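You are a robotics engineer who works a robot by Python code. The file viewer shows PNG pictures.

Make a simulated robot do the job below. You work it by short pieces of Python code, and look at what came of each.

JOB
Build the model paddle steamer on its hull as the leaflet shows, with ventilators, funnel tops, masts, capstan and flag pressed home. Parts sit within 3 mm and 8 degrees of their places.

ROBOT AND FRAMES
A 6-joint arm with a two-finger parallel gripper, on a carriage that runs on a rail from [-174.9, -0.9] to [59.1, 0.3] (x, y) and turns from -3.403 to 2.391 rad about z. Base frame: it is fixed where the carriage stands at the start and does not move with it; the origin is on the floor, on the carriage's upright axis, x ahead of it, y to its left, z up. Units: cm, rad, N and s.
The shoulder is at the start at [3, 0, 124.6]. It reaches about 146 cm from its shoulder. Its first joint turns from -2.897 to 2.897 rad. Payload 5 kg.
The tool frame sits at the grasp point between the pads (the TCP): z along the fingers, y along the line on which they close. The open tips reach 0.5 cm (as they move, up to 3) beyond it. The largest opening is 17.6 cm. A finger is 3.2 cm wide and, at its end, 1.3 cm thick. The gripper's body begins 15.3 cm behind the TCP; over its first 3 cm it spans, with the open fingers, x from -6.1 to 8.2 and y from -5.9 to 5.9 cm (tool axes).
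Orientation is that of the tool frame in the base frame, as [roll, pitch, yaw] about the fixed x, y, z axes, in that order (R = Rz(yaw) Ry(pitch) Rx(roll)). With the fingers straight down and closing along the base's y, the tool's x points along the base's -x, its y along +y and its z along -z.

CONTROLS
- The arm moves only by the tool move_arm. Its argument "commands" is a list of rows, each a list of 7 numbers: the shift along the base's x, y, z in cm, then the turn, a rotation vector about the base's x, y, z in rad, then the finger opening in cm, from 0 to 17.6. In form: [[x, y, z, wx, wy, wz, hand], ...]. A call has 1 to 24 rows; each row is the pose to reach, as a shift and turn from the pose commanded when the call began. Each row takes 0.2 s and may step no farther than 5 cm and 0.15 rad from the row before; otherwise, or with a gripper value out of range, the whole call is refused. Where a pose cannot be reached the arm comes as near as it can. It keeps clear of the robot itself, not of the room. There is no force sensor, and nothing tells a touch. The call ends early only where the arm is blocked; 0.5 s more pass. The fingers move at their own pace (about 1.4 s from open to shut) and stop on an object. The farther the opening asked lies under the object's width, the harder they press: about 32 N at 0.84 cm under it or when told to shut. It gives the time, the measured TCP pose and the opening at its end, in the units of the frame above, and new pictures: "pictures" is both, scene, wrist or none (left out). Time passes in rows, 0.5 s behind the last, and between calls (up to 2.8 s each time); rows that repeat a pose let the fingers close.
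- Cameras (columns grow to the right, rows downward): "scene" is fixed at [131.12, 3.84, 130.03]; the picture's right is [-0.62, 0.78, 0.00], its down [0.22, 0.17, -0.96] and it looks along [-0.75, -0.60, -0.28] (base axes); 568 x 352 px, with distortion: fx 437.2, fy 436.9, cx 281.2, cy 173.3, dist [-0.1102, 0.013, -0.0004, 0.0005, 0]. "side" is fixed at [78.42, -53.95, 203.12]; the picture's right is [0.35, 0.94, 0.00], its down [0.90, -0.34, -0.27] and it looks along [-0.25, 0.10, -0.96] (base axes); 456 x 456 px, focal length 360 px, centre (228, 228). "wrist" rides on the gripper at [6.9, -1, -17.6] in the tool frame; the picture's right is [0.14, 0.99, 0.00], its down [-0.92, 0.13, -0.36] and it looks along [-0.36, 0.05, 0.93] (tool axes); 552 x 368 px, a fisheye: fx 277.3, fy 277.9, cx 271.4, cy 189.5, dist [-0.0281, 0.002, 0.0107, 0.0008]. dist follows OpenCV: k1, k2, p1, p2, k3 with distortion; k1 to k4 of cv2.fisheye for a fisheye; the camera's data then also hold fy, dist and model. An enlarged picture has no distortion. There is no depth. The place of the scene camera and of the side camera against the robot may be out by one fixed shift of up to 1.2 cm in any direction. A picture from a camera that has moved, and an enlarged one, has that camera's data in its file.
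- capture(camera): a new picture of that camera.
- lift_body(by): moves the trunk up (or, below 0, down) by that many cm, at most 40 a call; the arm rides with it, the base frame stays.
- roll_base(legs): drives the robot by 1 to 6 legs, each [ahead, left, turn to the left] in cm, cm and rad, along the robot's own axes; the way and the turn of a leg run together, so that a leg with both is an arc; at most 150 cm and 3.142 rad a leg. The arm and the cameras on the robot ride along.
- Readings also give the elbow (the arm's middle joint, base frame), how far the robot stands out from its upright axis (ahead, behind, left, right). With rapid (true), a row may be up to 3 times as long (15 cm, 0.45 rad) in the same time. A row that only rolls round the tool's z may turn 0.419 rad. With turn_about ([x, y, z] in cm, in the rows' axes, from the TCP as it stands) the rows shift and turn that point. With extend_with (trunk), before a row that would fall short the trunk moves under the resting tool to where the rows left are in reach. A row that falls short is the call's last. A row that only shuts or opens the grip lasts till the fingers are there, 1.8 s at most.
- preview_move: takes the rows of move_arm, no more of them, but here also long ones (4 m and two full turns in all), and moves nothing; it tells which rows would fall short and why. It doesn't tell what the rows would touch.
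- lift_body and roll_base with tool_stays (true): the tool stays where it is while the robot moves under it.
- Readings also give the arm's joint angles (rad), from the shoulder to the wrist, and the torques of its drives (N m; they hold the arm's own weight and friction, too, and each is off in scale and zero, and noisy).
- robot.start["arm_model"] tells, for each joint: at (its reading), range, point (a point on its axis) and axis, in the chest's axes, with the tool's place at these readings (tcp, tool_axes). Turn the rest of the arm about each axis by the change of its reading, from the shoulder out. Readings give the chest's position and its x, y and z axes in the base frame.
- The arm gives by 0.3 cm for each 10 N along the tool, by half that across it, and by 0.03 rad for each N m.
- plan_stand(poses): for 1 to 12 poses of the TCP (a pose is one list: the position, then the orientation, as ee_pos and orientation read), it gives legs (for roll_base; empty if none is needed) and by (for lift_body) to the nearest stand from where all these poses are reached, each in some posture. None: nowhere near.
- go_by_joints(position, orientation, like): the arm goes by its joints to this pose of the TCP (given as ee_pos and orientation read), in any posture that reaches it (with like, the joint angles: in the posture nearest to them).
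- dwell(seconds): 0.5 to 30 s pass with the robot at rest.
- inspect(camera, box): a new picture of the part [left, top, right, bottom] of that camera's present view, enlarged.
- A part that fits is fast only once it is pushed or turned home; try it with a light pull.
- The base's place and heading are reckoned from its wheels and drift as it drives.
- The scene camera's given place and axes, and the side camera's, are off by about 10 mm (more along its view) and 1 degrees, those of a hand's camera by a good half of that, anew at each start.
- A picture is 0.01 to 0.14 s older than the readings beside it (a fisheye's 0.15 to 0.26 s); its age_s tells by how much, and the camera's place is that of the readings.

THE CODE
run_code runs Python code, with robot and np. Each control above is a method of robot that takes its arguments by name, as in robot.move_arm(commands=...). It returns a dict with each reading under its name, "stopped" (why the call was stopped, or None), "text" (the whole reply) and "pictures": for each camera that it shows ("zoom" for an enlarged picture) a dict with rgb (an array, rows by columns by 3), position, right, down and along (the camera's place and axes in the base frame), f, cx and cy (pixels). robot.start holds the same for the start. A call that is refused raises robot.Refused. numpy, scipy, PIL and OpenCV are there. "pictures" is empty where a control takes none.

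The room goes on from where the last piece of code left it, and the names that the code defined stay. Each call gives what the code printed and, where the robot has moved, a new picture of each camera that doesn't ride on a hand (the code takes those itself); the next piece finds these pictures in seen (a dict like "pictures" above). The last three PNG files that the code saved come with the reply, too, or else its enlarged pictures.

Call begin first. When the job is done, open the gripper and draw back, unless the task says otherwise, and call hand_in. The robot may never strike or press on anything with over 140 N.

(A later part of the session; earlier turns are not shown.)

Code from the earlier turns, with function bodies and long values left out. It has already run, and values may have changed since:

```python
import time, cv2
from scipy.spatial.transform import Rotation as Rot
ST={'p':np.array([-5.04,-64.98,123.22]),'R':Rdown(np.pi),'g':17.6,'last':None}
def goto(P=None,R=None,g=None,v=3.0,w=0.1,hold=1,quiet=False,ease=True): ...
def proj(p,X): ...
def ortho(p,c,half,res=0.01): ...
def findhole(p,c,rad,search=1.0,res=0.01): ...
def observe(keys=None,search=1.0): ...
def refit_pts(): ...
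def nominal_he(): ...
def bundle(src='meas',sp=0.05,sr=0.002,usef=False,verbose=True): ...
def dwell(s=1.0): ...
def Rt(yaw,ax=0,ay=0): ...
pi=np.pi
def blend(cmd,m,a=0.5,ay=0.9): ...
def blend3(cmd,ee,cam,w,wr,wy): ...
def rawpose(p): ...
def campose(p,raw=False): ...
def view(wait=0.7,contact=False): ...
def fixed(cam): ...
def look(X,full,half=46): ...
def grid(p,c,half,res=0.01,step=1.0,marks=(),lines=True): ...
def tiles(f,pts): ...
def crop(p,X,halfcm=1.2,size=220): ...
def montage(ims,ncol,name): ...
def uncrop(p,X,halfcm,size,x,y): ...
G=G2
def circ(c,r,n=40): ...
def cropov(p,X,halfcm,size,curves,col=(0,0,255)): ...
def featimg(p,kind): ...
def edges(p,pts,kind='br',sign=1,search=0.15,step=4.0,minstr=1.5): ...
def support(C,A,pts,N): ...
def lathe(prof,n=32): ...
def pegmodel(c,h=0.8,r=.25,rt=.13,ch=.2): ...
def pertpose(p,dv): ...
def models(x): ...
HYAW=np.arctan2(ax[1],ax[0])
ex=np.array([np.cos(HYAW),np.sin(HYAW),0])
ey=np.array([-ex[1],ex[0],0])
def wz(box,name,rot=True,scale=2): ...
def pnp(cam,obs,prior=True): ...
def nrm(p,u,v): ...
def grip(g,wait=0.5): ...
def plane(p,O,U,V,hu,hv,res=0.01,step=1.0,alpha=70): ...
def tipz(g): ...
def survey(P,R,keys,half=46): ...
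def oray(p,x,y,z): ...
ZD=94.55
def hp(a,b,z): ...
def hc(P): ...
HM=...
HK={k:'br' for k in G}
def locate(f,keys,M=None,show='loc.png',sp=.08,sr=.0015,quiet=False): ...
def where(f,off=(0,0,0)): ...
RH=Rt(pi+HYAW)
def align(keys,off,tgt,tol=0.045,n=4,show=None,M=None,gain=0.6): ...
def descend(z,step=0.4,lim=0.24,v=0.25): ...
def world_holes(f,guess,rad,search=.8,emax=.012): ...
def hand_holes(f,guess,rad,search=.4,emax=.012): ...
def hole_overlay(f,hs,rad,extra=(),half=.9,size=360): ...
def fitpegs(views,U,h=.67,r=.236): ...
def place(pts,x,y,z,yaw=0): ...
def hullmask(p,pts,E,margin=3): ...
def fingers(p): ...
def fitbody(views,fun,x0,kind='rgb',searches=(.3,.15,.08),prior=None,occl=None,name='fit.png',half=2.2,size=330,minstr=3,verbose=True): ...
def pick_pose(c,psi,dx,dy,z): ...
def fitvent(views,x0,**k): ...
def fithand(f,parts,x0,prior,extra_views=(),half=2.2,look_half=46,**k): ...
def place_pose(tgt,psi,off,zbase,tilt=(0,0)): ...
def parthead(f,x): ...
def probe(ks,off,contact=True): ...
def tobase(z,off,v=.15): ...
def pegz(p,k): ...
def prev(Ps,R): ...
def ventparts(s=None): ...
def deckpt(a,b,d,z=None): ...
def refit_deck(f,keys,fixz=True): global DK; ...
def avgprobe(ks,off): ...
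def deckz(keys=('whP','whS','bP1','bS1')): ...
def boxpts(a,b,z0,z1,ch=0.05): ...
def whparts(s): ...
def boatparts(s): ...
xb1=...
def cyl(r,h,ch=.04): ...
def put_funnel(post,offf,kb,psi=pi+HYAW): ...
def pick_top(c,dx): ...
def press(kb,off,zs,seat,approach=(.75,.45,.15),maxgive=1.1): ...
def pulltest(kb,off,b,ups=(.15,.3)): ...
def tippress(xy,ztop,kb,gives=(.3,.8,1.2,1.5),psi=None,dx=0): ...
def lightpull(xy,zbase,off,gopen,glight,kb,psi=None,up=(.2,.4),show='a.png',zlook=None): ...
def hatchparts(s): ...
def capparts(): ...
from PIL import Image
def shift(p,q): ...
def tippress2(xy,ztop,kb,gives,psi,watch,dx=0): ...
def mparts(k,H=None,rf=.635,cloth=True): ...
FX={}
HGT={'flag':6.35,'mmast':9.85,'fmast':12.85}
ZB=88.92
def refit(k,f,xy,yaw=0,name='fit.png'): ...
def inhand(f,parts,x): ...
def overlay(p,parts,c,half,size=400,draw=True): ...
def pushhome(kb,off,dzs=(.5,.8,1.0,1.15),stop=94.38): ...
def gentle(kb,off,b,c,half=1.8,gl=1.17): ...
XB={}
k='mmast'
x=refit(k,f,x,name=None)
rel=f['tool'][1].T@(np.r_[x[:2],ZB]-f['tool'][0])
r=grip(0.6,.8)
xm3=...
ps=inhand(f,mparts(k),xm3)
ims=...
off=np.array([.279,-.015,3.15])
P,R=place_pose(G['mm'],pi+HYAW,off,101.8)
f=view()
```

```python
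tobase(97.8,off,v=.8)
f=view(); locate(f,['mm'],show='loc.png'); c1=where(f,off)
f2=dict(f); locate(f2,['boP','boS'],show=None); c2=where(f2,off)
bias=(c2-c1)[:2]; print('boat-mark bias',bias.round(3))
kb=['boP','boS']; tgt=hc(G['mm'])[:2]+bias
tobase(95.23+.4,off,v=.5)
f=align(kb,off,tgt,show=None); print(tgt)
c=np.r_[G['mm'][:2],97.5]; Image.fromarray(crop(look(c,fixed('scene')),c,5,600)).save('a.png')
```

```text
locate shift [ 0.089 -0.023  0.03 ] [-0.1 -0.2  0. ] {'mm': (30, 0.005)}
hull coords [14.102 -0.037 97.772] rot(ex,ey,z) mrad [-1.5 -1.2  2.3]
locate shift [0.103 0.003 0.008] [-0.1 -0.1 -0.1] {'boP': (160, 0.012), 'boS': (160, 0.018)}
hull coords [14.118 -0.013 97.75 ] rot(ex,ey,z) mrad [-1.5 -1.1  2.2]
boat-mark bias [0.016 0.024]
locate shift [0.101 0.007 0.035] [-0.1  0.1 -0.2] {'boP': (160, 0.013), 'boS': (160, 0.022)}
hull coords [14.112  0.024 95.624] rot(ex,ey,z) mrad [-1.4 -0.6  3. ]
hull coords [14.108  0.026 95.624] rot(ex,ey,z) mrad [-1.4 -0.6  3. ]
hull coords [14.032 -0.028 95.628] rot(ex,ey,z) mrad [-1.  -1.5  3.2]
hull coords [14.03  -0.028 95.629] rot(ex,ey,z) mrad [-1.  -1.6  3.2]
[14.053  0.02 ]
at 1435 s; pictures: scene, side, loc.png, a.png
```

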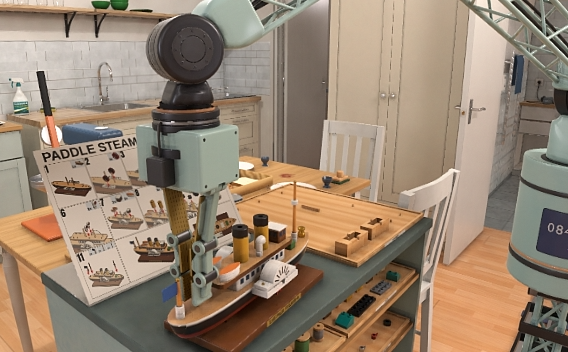

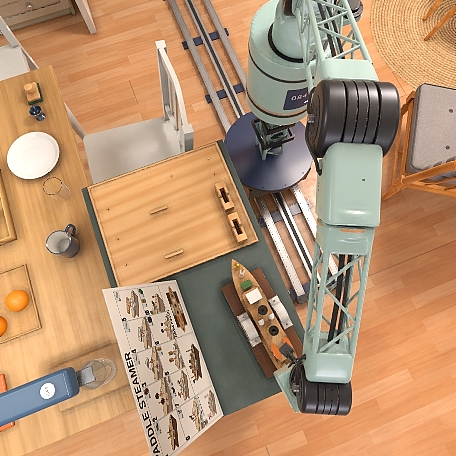

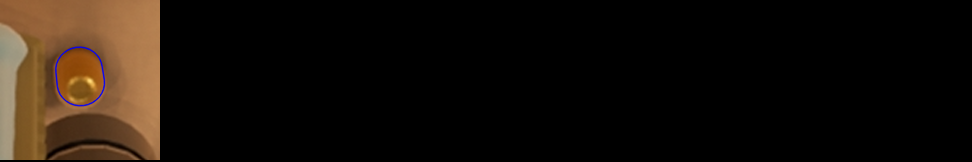

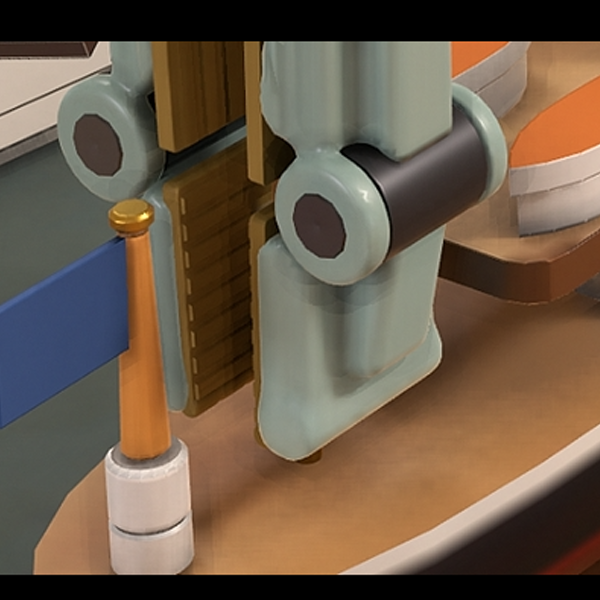

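```python
goto(ST['p']+.015*ey,quiet=True)
res=press(kb,off,(.1,),ZD,approach=(.75,.45,.2),maxgive=.5)
```

```text
cmd base z 95.30  true [14.01  0.09 95.36] give [0.02 0.06 0.06] tq -88.79 -16.33 gap 1.28
cmd base z 95.00  true [14.    0.07 94.97] give [ 0.02  0.04 -0.03] tq -88.02 -16.66 gap 1.28
cmd base z 94.75  true [14.01  0.06 94.74] give [ 0.02  0.04 -0.01] tq -88.25 -18.0 gap 1.28
cmd base z 94.45  true [14.02  0.01 94.63] give [ 0.03 -0.02  0.18] tq -84.22 -15.59 gap 1.28
at 1441 s; pictures: scene, side, 3897_zoom.png, 3901_zoom.png, 3902_zoom.png
```

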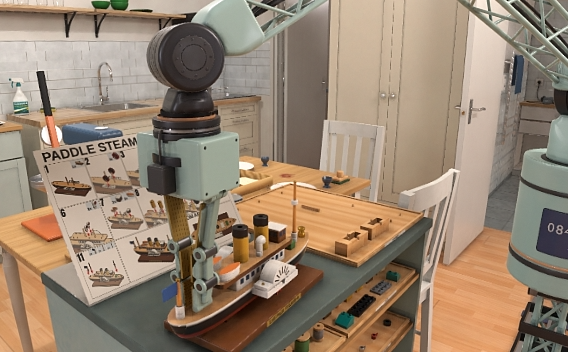

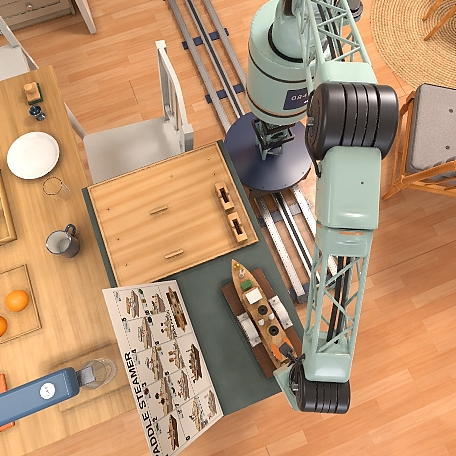

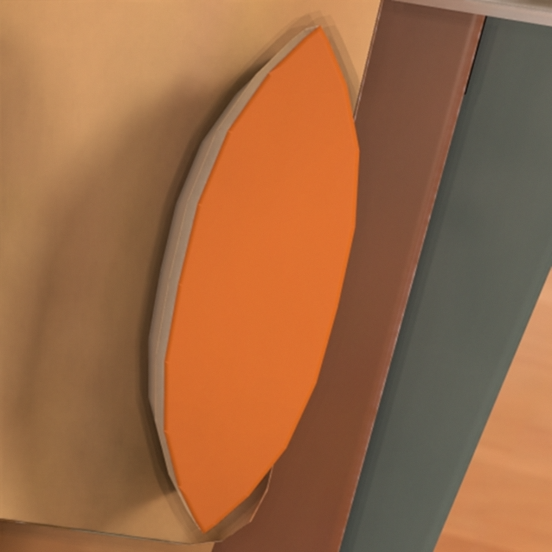

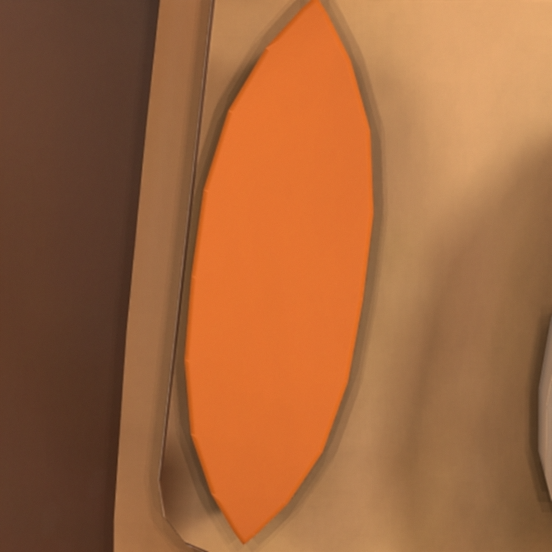

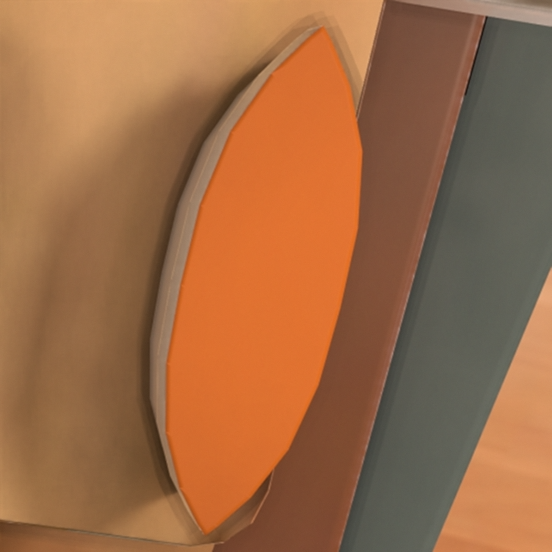

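```python
b=pushhome(kb,off,stop=94.42)
topm=np.r_[G['mm'][:2],ZD+HGT[k]-.2]
tp=gentle(kb,off,b,topm,half=1.5)
```

```text
cmd base z 94.45  true [14.01  0.   94.63] give [ 0.02 -0.02  0.18] tq -83.91 -14.4 gap 1.28
cmd base z 94.05  true [14.   -0.   94.64] give [ 0.02 -0.02  0.59] tq -77.31 -13.5 gap 1.28
cmd base z 93.75  true [14.    0.01 94.63] give [ 0.02 -0.02  0.88] tq -70.53 -11.03 gap 1.28
cmd base z 93.55  true [14.01  0.   94.59] give [ 0.02 -0.02  1.04] tq -69.75 -10.57 gap 1.28
cmd base z 93.40  true [14.06 -0.   94.34] give [ 0.07 -0.02  0.94] tq -69.81 -11.96 gap 1.28
cmd base z 94.55  true [14.1   0.05 94.52] give [ 0.12  0.03 -0.03] tq -88.51 -16.39 gap 1.7
cmd base z 94.55  true [14.1  -0.   94.51] give [ 0.12 -0.02 -0.04] tq -88.4 -16.59 gap 1.32
cmd base z 94.70  true [14.11 -0.01 94.67] give [ 0.12 -0.03 -0.03] tq -92.2 -16.28 gap 1.32
cmd base z 94.90  true [14.11 -0.01 94.82] give [ 0.13 -0.03 -0.08] tq -90.96 -17.44 gap 1.32
at 1457 s; pictures: scene, side, a.png
```

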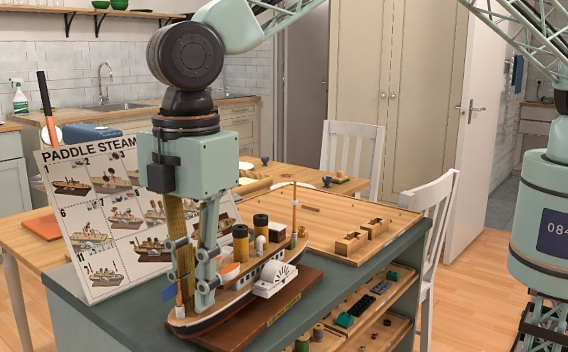

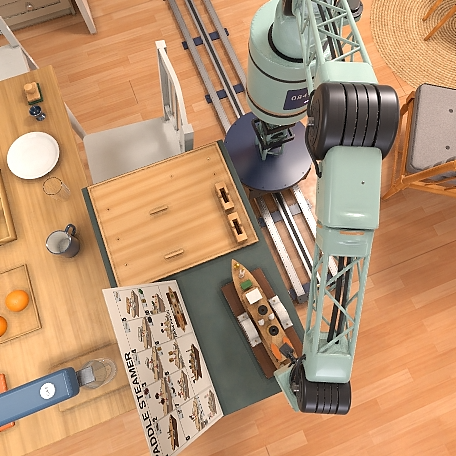

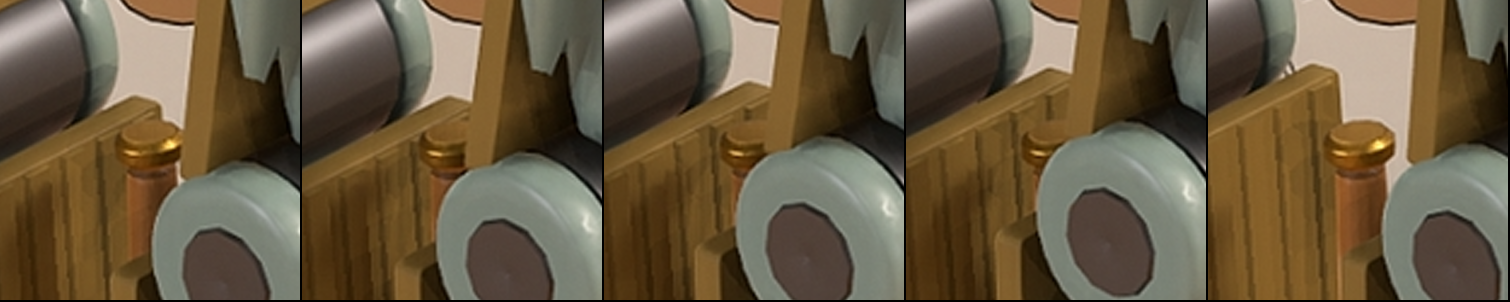

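```python
grip(3.0,.5); goto(ST['p']+[0,0,3],v=1,quiet=True); goto([ST['p'][0],ST['p'][1],114],v=2,quiet=True)
grip(12,.5)
VF=[]
for a in (14,4,-8):
    P=hp(a,2.0,114); goto(P,RH,quiet=True); f=view()
    keys=[q for q in ('pAt','sAt','pFt','sFt','hatch','boP','boS')]
    try: locate(f,keys,show=None,quiet=True)
    except Exception as e: print(e)
    f['Z']={n:look(hp(*p),f,70) for n,p in dict(aft=(10,0,98),mid=(0,0,99),fore=(-11,0,97),wp=(0,-5.5,95),ws=(0,5.5,95)).items()}
    VF.append(f)
Image.fromarray(np.hstack([v['rgb'] for v in VF])).save('a.png')
ims=[VF[0]['Z']['aft'],VF[1]['Z']['mid'],VF[2]['Z']['fore']]
Image.fromarray(np.hstack([i['rgb'] for i in ims])).save('b.png')
```

```text
at 1471 s; pictures: scene, side, a.png, b.png
```

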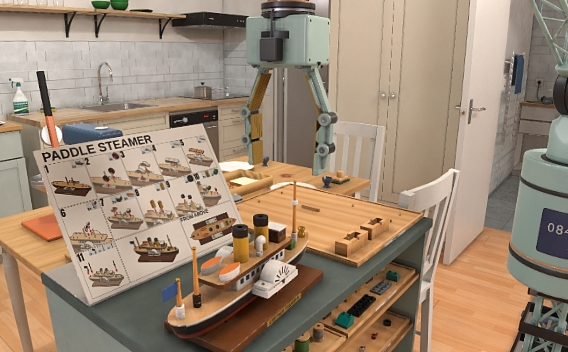

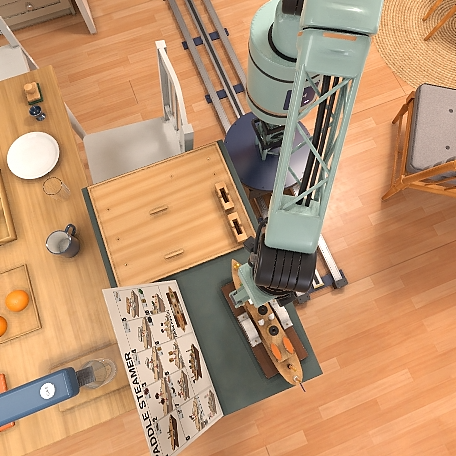

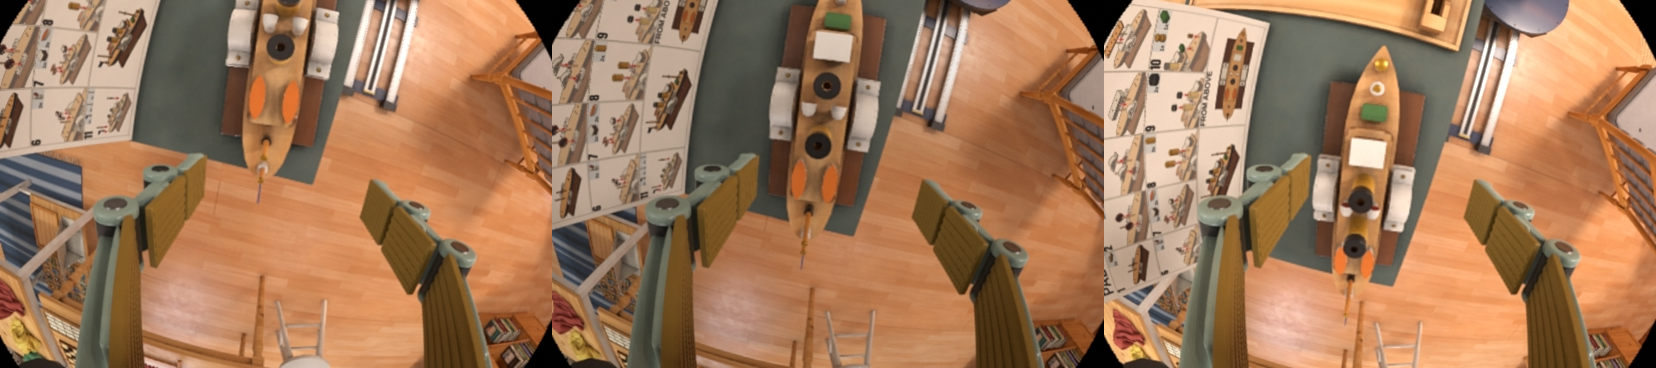

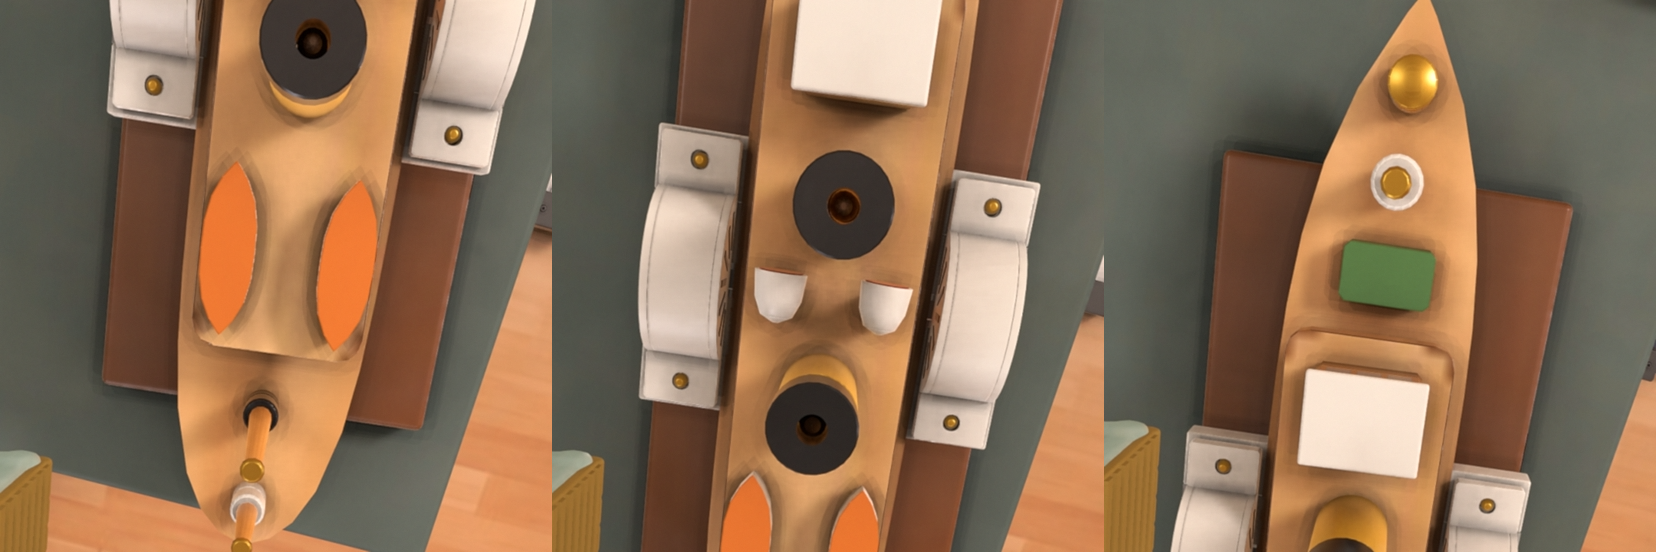

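```python
goto([ST['p'][0],ST['p'][1],116],quiet=True); goto([42,-50,116],Rt(pi),quiet=True); dwell(1)
fs=fixed('scene'); fd=fixed('side'); allims=[]
for kk,peg,parts,H in (('fmast','fm',mparts('fmast'),12.85),('mmast','mm',mparts('mmast'),9.85),('flag','fl',mparts('flag'),6.35),('capstan','cap',capparts(),2.15)):
    c=np.r_[G[peg][:2],ZD+H/2]; vs=[look(c,fs,70 if H>8 else 46),look(c,fd,30)]
    def fun(x):
        Rl=Rot.from_rotvec(x[4]*ex+x[5]*ey).as_matrix(); return [place(m,0,0,0,x[3])@Rl.T+x[:3] for m in parts]
    xx,ims=fitbody(vs,fun,[*G[peg][:2],ZD,HYAW,0,0],prior=[.2,.2,.2,.1,.03,.03],half=max(2,H*.6),size=380,name=None,searches=(.2,.12,.08),verbose=False); allims+=ims
    print(kk,'offset',(xx[:3]-np.r_[G[peg][:2],ZD]).round(2),'lean deg',np.degrees(xx[4:]).round(1),'head',np.degrees(xx[3]-HYAW).round(1))
montage(allims,4,'a.png')
z=robot.inspect(camera='scene',box=[140,175,350,345])['pictures']['zoom']; Image.fromarray(cv2.resize(z['rgb'],None,fx=2,fy=2,interpolation=cv2.INTER_CUBIC)).save('b.png')
s0=robot.start['pictures']; print(s0.keys())
rows=[]
for cam,p in (('scene',fs),('side',fd)):
    if cam in s0:
        a=s0[cam]['rgb']; b_=p['rgb']; d=np.clip(cv2.GaussianBlur(cv2.absdiff(a.astype('uint8'),b_.astype('uint8')),(3,3),0).astype(int)*4,0,255).astype('uint8')
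        r_=np.hstack([a,b_,d]); rows.append(cv2.copyMakeBorder(r_.astype('uint8'),0,0,0,1704-r_.shape[1],cv2.BORDER_CONSTANT))
Image.fromarray(np.vstack(rows)).save('c.png')
```

```text
fmast offset [ 0.02 -0.02  0.07] lean deg [-0.1  0.1] head 2.9
mmast offset [0.01 0.04 0.06] lean deg [0.1 0.3] head 0.7
flag offset [0.02 0.03 0.04] lean deg [-0.6  0.5] head 0.2
capstan offset [-0.02 -0.05  0.02] lean deg [-0.2  0.9] head 0.0
dict_keys(['scene', 'wrist', 'side'])
at 1476 s; pictures: scene, side, a.png, b.png, c.png
```

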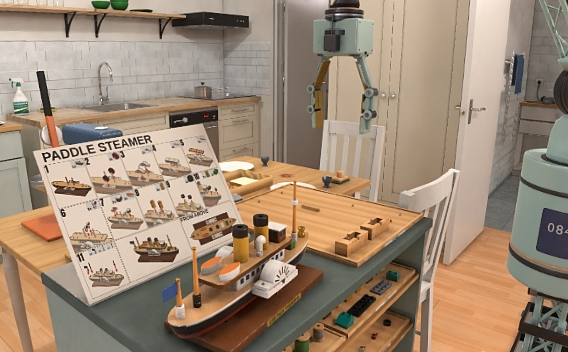

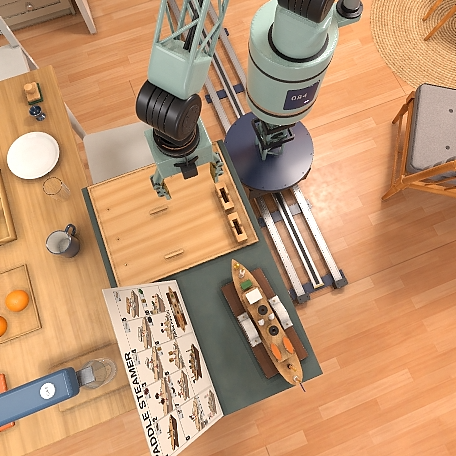

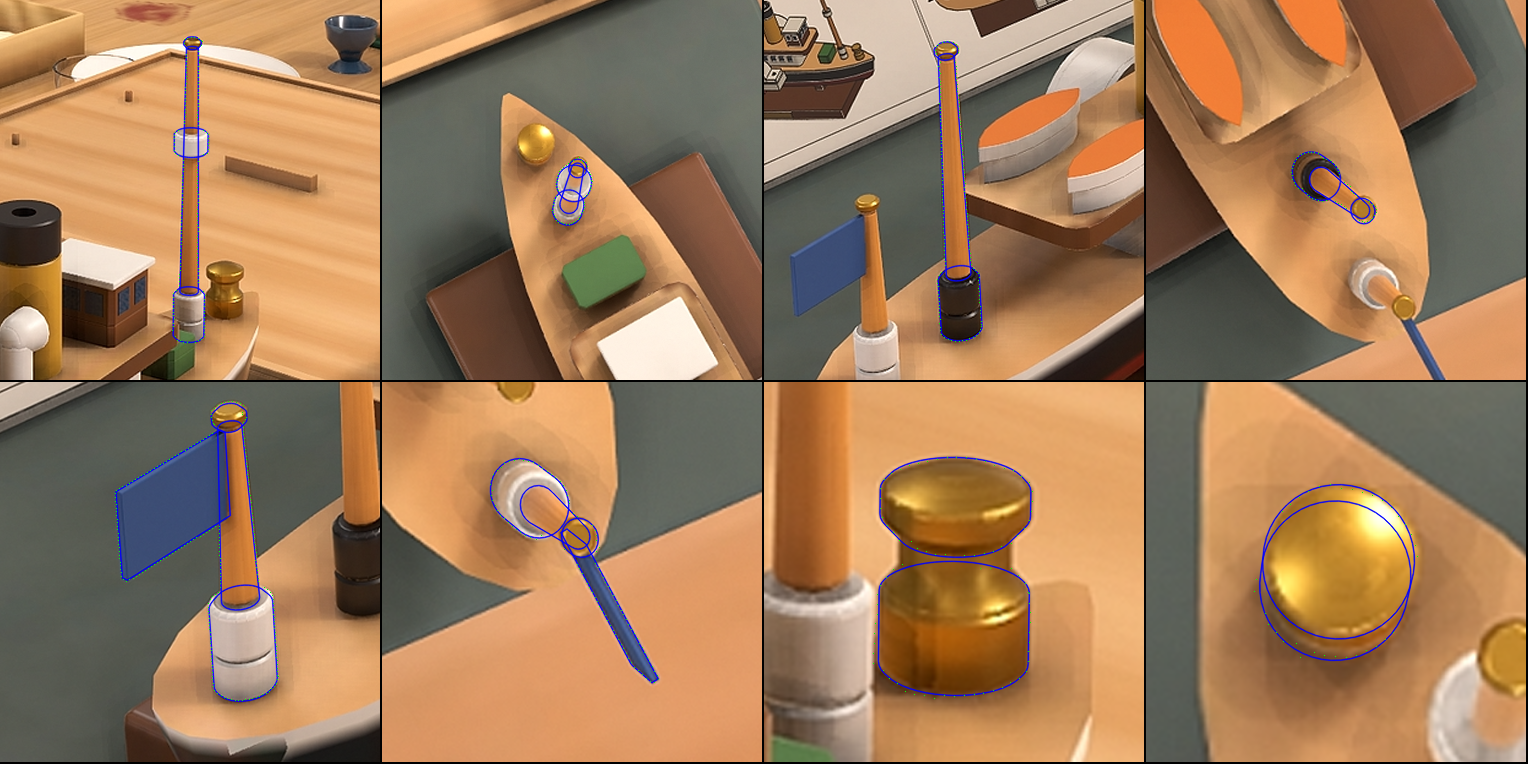

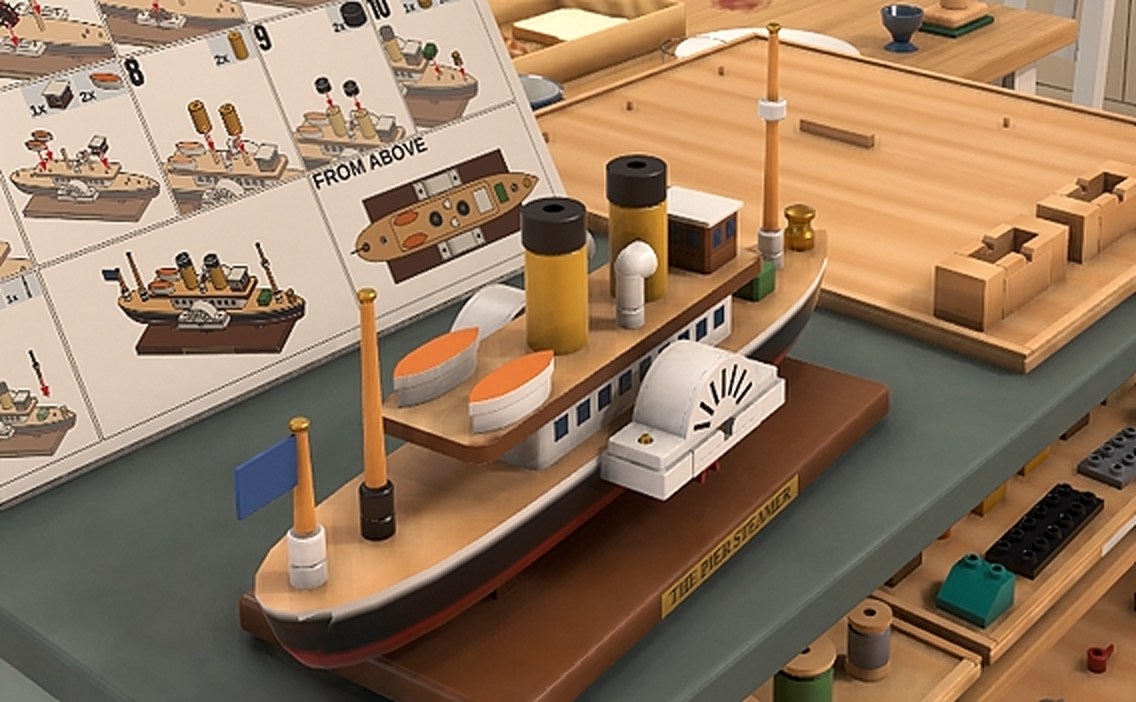

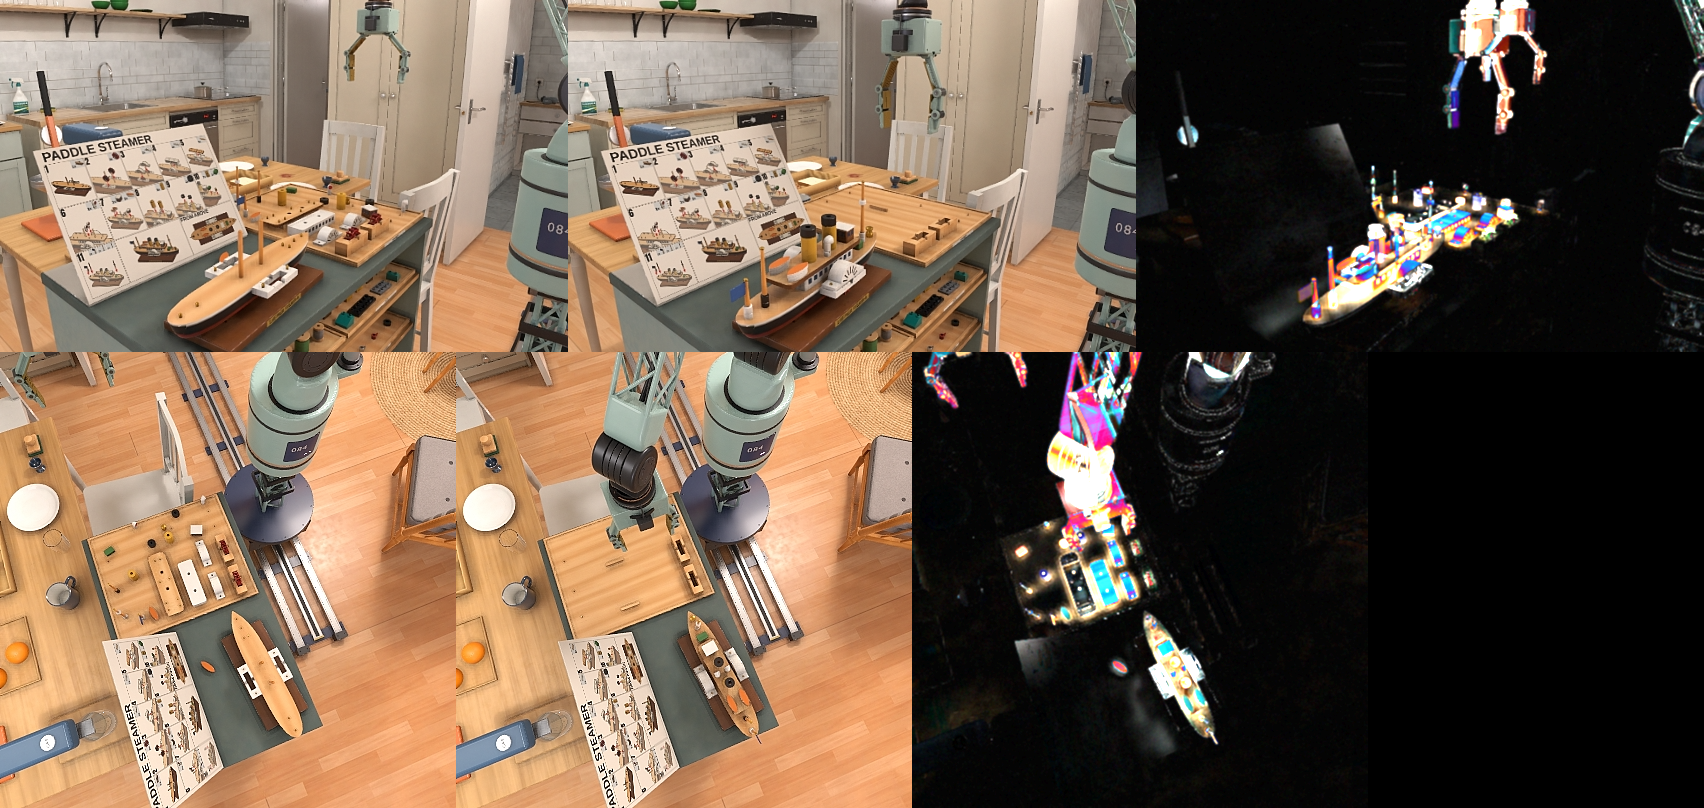

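```python
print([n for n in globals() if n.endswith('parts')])
f=VF[1]; z=f['Z']['mid']
ims=[]
# plan views at the height of each feature, in hull axes (bow up)
for zz,hu,hv in ((103.85,(-2.2,2.2),(-5,5)),(101.3,(-3.3,3.3),(-5,5)),(100.5,(-3.3,3.3),(-10,0))):
    ims.append(np.array(plane(z if zz>101 else VF[2]['Z']['fore'],hp(0,0,zz),ey,ex,hu,hv,res=.0125,step=1,alpha=70)))
Image.fromarray(np.hstack(ims)).save('a.png')
print({q:hc(HM[q].mean(0)).round(2) for q in ('vP','vS','whP','whS')},hc(G['postF']).round(2),hc(G['postA']).round(2))
c=hp(-2,0,100); Image.fromarray(crop(look(c,fs,60),c,6.5,900)[120:780]).save('b.png')
```

```text
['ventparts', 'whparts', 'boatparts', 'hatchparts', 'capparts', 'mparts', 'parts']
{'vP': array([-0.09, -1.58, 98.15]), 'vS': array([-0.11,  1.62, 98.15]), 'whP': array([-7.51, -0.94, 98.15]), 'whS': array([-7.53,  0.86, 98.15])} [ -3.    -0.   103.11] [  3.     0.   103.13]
at 1476 s; pictures: a.png, b.png
```

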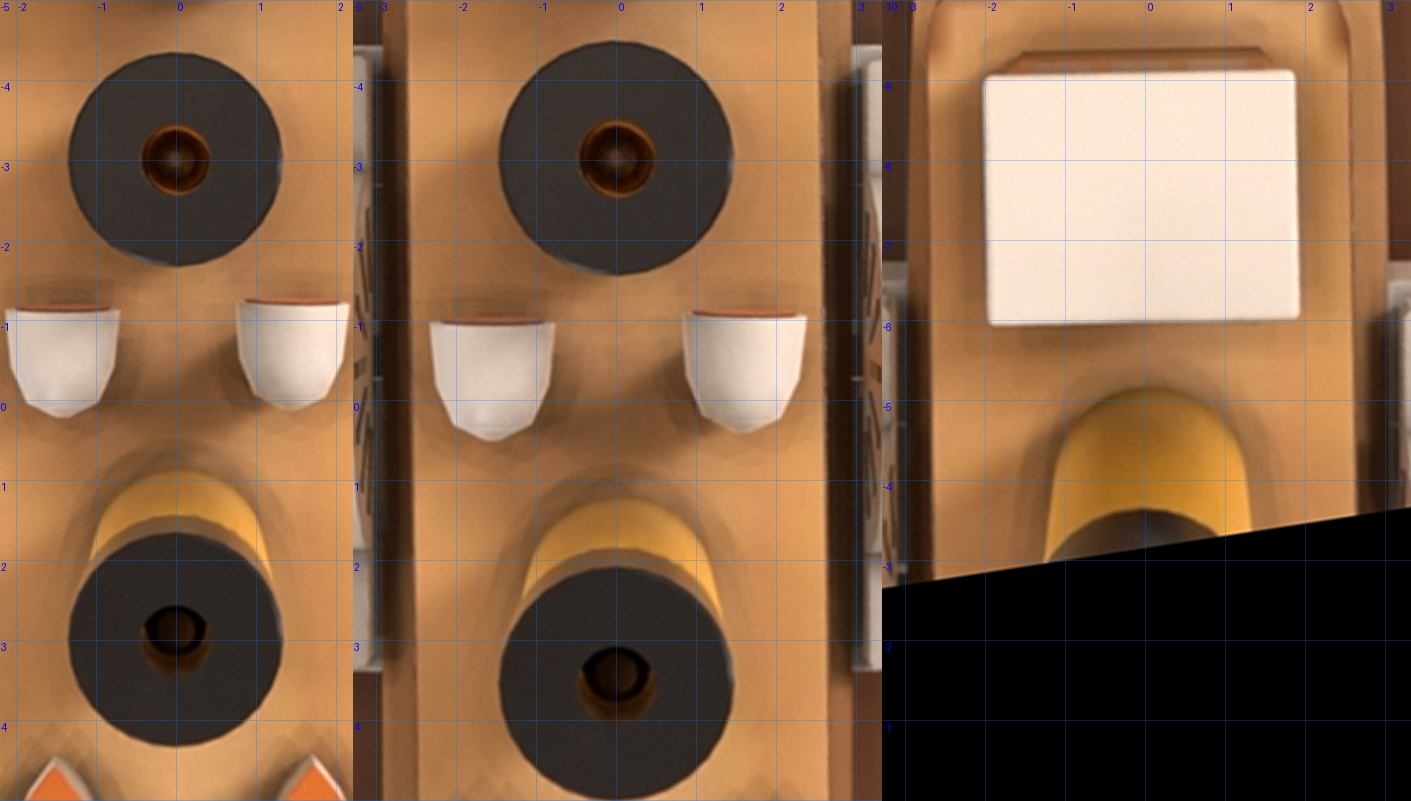

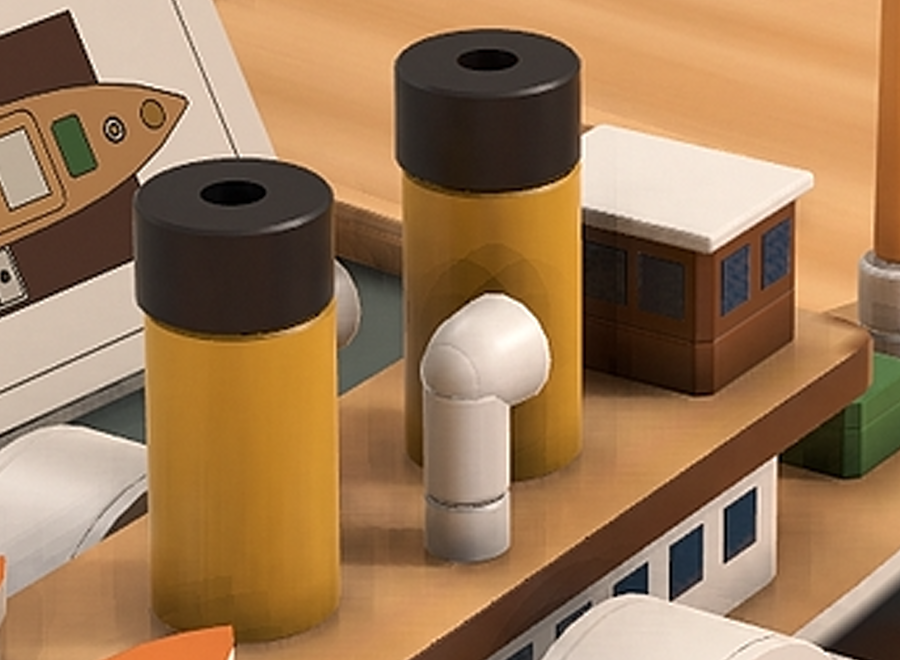

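```python
def ispic(v): return isinstance(v,dict) and 'rgb' in v
for n,v in list(globals().items()):
    if n.startswith('_'): continue
    if ispic(v): print(n,v.get('cam'),v['rgb'].shape,round(v['f']), hc(v['tool'][0]).round(1) if 'tool' in v else '')
    elif isinstance(v,(list,tuple)) and v and ispic(v[0]): print(n,'list',len(v),v[0].get('cam'),hc(v[0]['tool'][0]).round(1) if 'tool' in v[0] else '')
    elif isinstance(v,dict) and v and any(ispic(q) for q in v.values()): print(n,'dict',list(v)[:8])
    elif isinstance(v,np.ndarray) and v.ndim==1 and n.startswith('x') and len(v)<14: print(n,v.round(2))
```

```text
seen dict ['scene', 'side']
D None (456, 456, 3) 360 
ph None (351, 568, 3) 1292 
pd None (456, 456, 3) 1173 
q wrist (552, 552, 3) 1287 [-14.1  -3.3 111. ]
p side (456, 456, 3) 360 
z wrist (552, 552, 3) 948 [  4.1   2.  114. ]
full None (368, 552, 3) 277 
t0 scene (351, 568, 3) 2684 
v wrist (552, 552, 3) 1509 [-44.5 -29.8  98.6]
w wrist (552, 552, 3) 1032 [  4.2   6.8 114. ]
f wrist (368, 552, 3) 277 [  4.1   2.  114. ]
H1 wrist (552, 552, 3) 856 [ -1.8  -1.5 113. ]
T dict ['cap', 'fm', 'h1', 'h2', 'pF', 'pA', 'sF', 'sA']
x [ 40.57 -77.37   0.  ]
fs scene (352, 568, 3) 437 
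fd side (456, 456, 3) 360 
Z1 scene (351, 568, 3) 1217 
Ta dict ['caps', 'full']
Tb dict ['caps', 'hatch', 'full']
Tc dict ['boat1', 'flag', 'full']
pq scene (351, 568, 3) 2627 
tp list 5 scene 
f0 wrist (368, 552, 3) 277 [-29.7   6.6  95.2]
p0 wrist (552, 552, 3) 1620 [-41.1   7.8  95.3]
pa scene (351, 568, 3) 2477 
pb scene (351, 568, 3) 2477 
T1 dict ['v1', 'v2', 'top1', 'top2', 'caps', 'fun1', 'wh', 'hatch']
T2 dict ['v1', 'v2', 'top1', 'top2', 'caps', 'fun1', 'wh', 'hatch']
vv1 list 3 wrist [-55.5 -13.7 104.1]
vv2 list 3 wrist [-55.5 -13.7 104.1]
x1 [ 20.89 -65.44   0.81   0.61   2.69   0.95   0.69   0.8    0.31]
x2 [ 0.07 -0.    3.32  0.   -0.    0.  ]
pc scene (351, 568, 3) 2477 
xv [ 25.04 -56.5 ]
xa [ 0.04 -0.01  4.07 -0.    0.    0.  ]
xb [ 0.1  -0.02  3.24  0.    0.   -0.  ]
xc [-0.07 -0.11  3.37  0.05 -0.03  0.02]
xd [ 1.04  0.11  4.08  0.02  0.   -1.57]
vs list 2 scene 
pics list 3 scene 
xe [ 0.98  0.12  4.03  0.03  0.02 -1.57]
Td dict ['boat1', 'flag', 'wh', 'full']
Te dict ['wh', 'full']
sb scene (351, 568, 3) 2667 
sw scene (351, 568, 3) 2647 
xw [ 30.5  -46.44  -0.37   1.55   1.95   2.74   1.36   1.76]
xb1 [ 51.98 -68.74   0.25   2.6    0.88   0.67   1.48   0.89]
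pv wrist (552, 552, 3) 1596 [ -9.6 -14.3 100.1]
xb2 [ 73.63 -58.46   0.6   87.79]
xw_ [-0.03 -0.03  3.38  0.01  0.    0.  ]
xh [-0.01 -0.04  3.39  0.    0.    0.  ]
pl1 scene (351, 568, 3) 2643 
pl2 side (456, 456, 3) 2161 
pl3 scene (351, 568, 3) 2651 
pl4 side (456, 456, 3) 2161 
fdz side (456, 456, 3) 2161 
xf [-0.   -0.02  3.19  0.    0.    3.17]
xt [ 21.44 -51.01]
res list 3 wrist [14.3  0.  97.8]
Tc_ dict ['hatch', 'mmast', 'full']
sc_ scene (351, 568, 3) 2663 
sh scene (351, 568, 3) 2684 
xh_ [ 69.91 -44.46   0.11]
q1 scene (351, 568, 3) 2659 
q2 scene (351, 568, 3) 2659 
q3 scene (351, 568, 3) 2659 
pics2 list 3 scene 
q4 scene (351, 568, 3) 2659 
z1 None (351, 568, 3) 2615 
z2 None (351, 568, 3) 2688 
z3 None (351, 568, 3) 3078 
SC dict ['flag', 'fmast', 'mmast']
g0 scene (351, 568, 3) 1360 
xm [-0.04 -0.02  3.19  0.   -0.   -0.  ]
xm2 [-0.34  0.02  3.22  0.   -0.02 -0.  ]
fm_ref scene (351, 568, 3) 2684 
fboats wrist (368, 552, 3) 277 [ 17.8   0.1 101.3]
VB list 2 wrist [ 17.8   0.1 101.3]
xF [ 99.13 -41.25  94.56   0.12  -0.     0.  ]
flag_ref scene (351, 568, 3) 1937 
xm3 [ 0.28 -0.02  3.15  0.   -0.   -0.  ]
f2 wrist (368, 552, 3) 277 [ 14.4   0.  100.9]
VF list 3 wrist [ 14.    2.  114.1]
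xx [ 63.83 -45.23  94.57   0.11  -0.     0.01]
s0 dict ['scene', 'wrist', 'side']
at 1476 s; pictures: none, as the robot has not moved
```

```python
ims=[]; 
def has(p,c):
    u,v=proj(p,c); H_,W_=p['rgb'].shape[:2]; return 20<u<W_-20 and 20<v<H_-20
for n in ('pl1','pl2','pl3','pl4','fdz','w','pq'):
    p=globals()[n]
    for s in (-1.6,1.6):
        c=hp(-.3,s,100.4)
        if has(p,c): print(n,s); ims.append(crop(p,c,1.8,300))
fs=fixed('scene'); fd=fixed('side')
now={}
for cam,F_ in (('scene',fs),('side',fd)):
    now[cam]=look(hp(-.3,0,100.4),F_,46 if cam=='scene' else 38)
    for s in (-1.6,1.6): ims.append(crop(now[cam],hp(-.3,s,100.4),1.8,300)); print('now',cam,s)
montage(ims,5,'a.png')
```

```text
pl3 -1.6
pl3 1.6
now scene -1.6
now scene 1.6
now side -1.6
now side 1.6
at 1476 s; pictures: a.png
```

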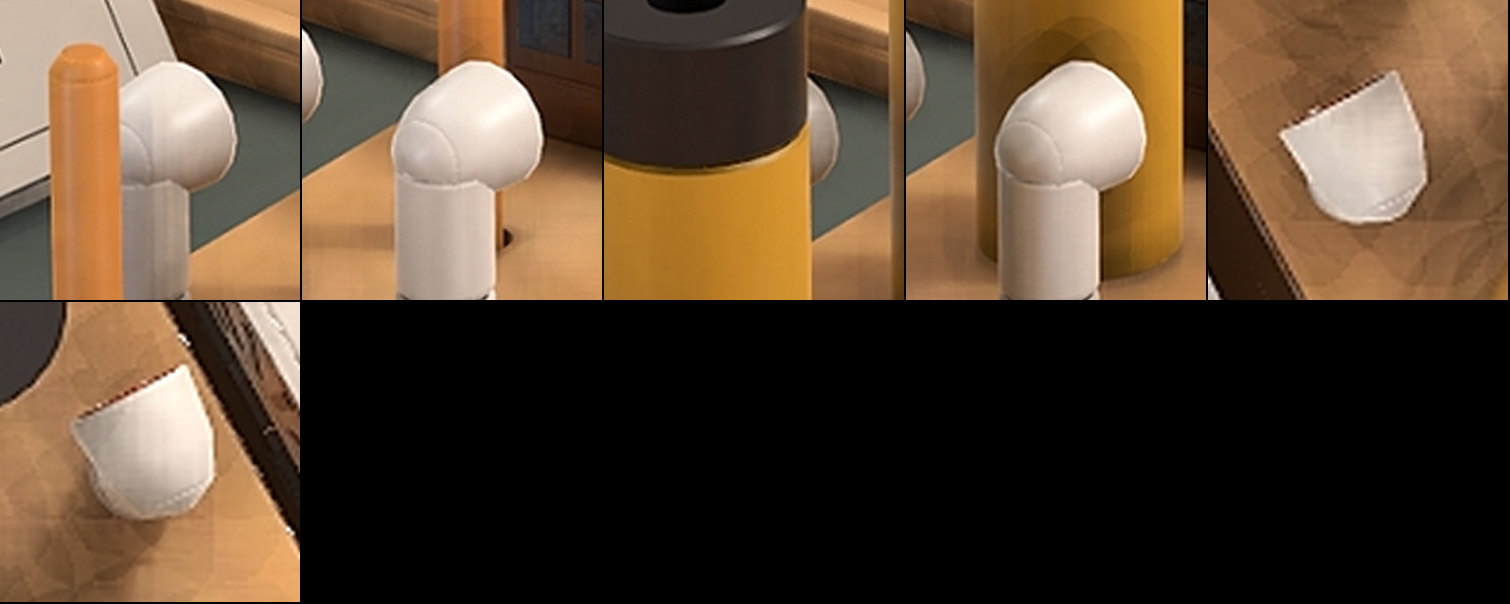

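Request:
hand_in()

```text
Handed in.
```

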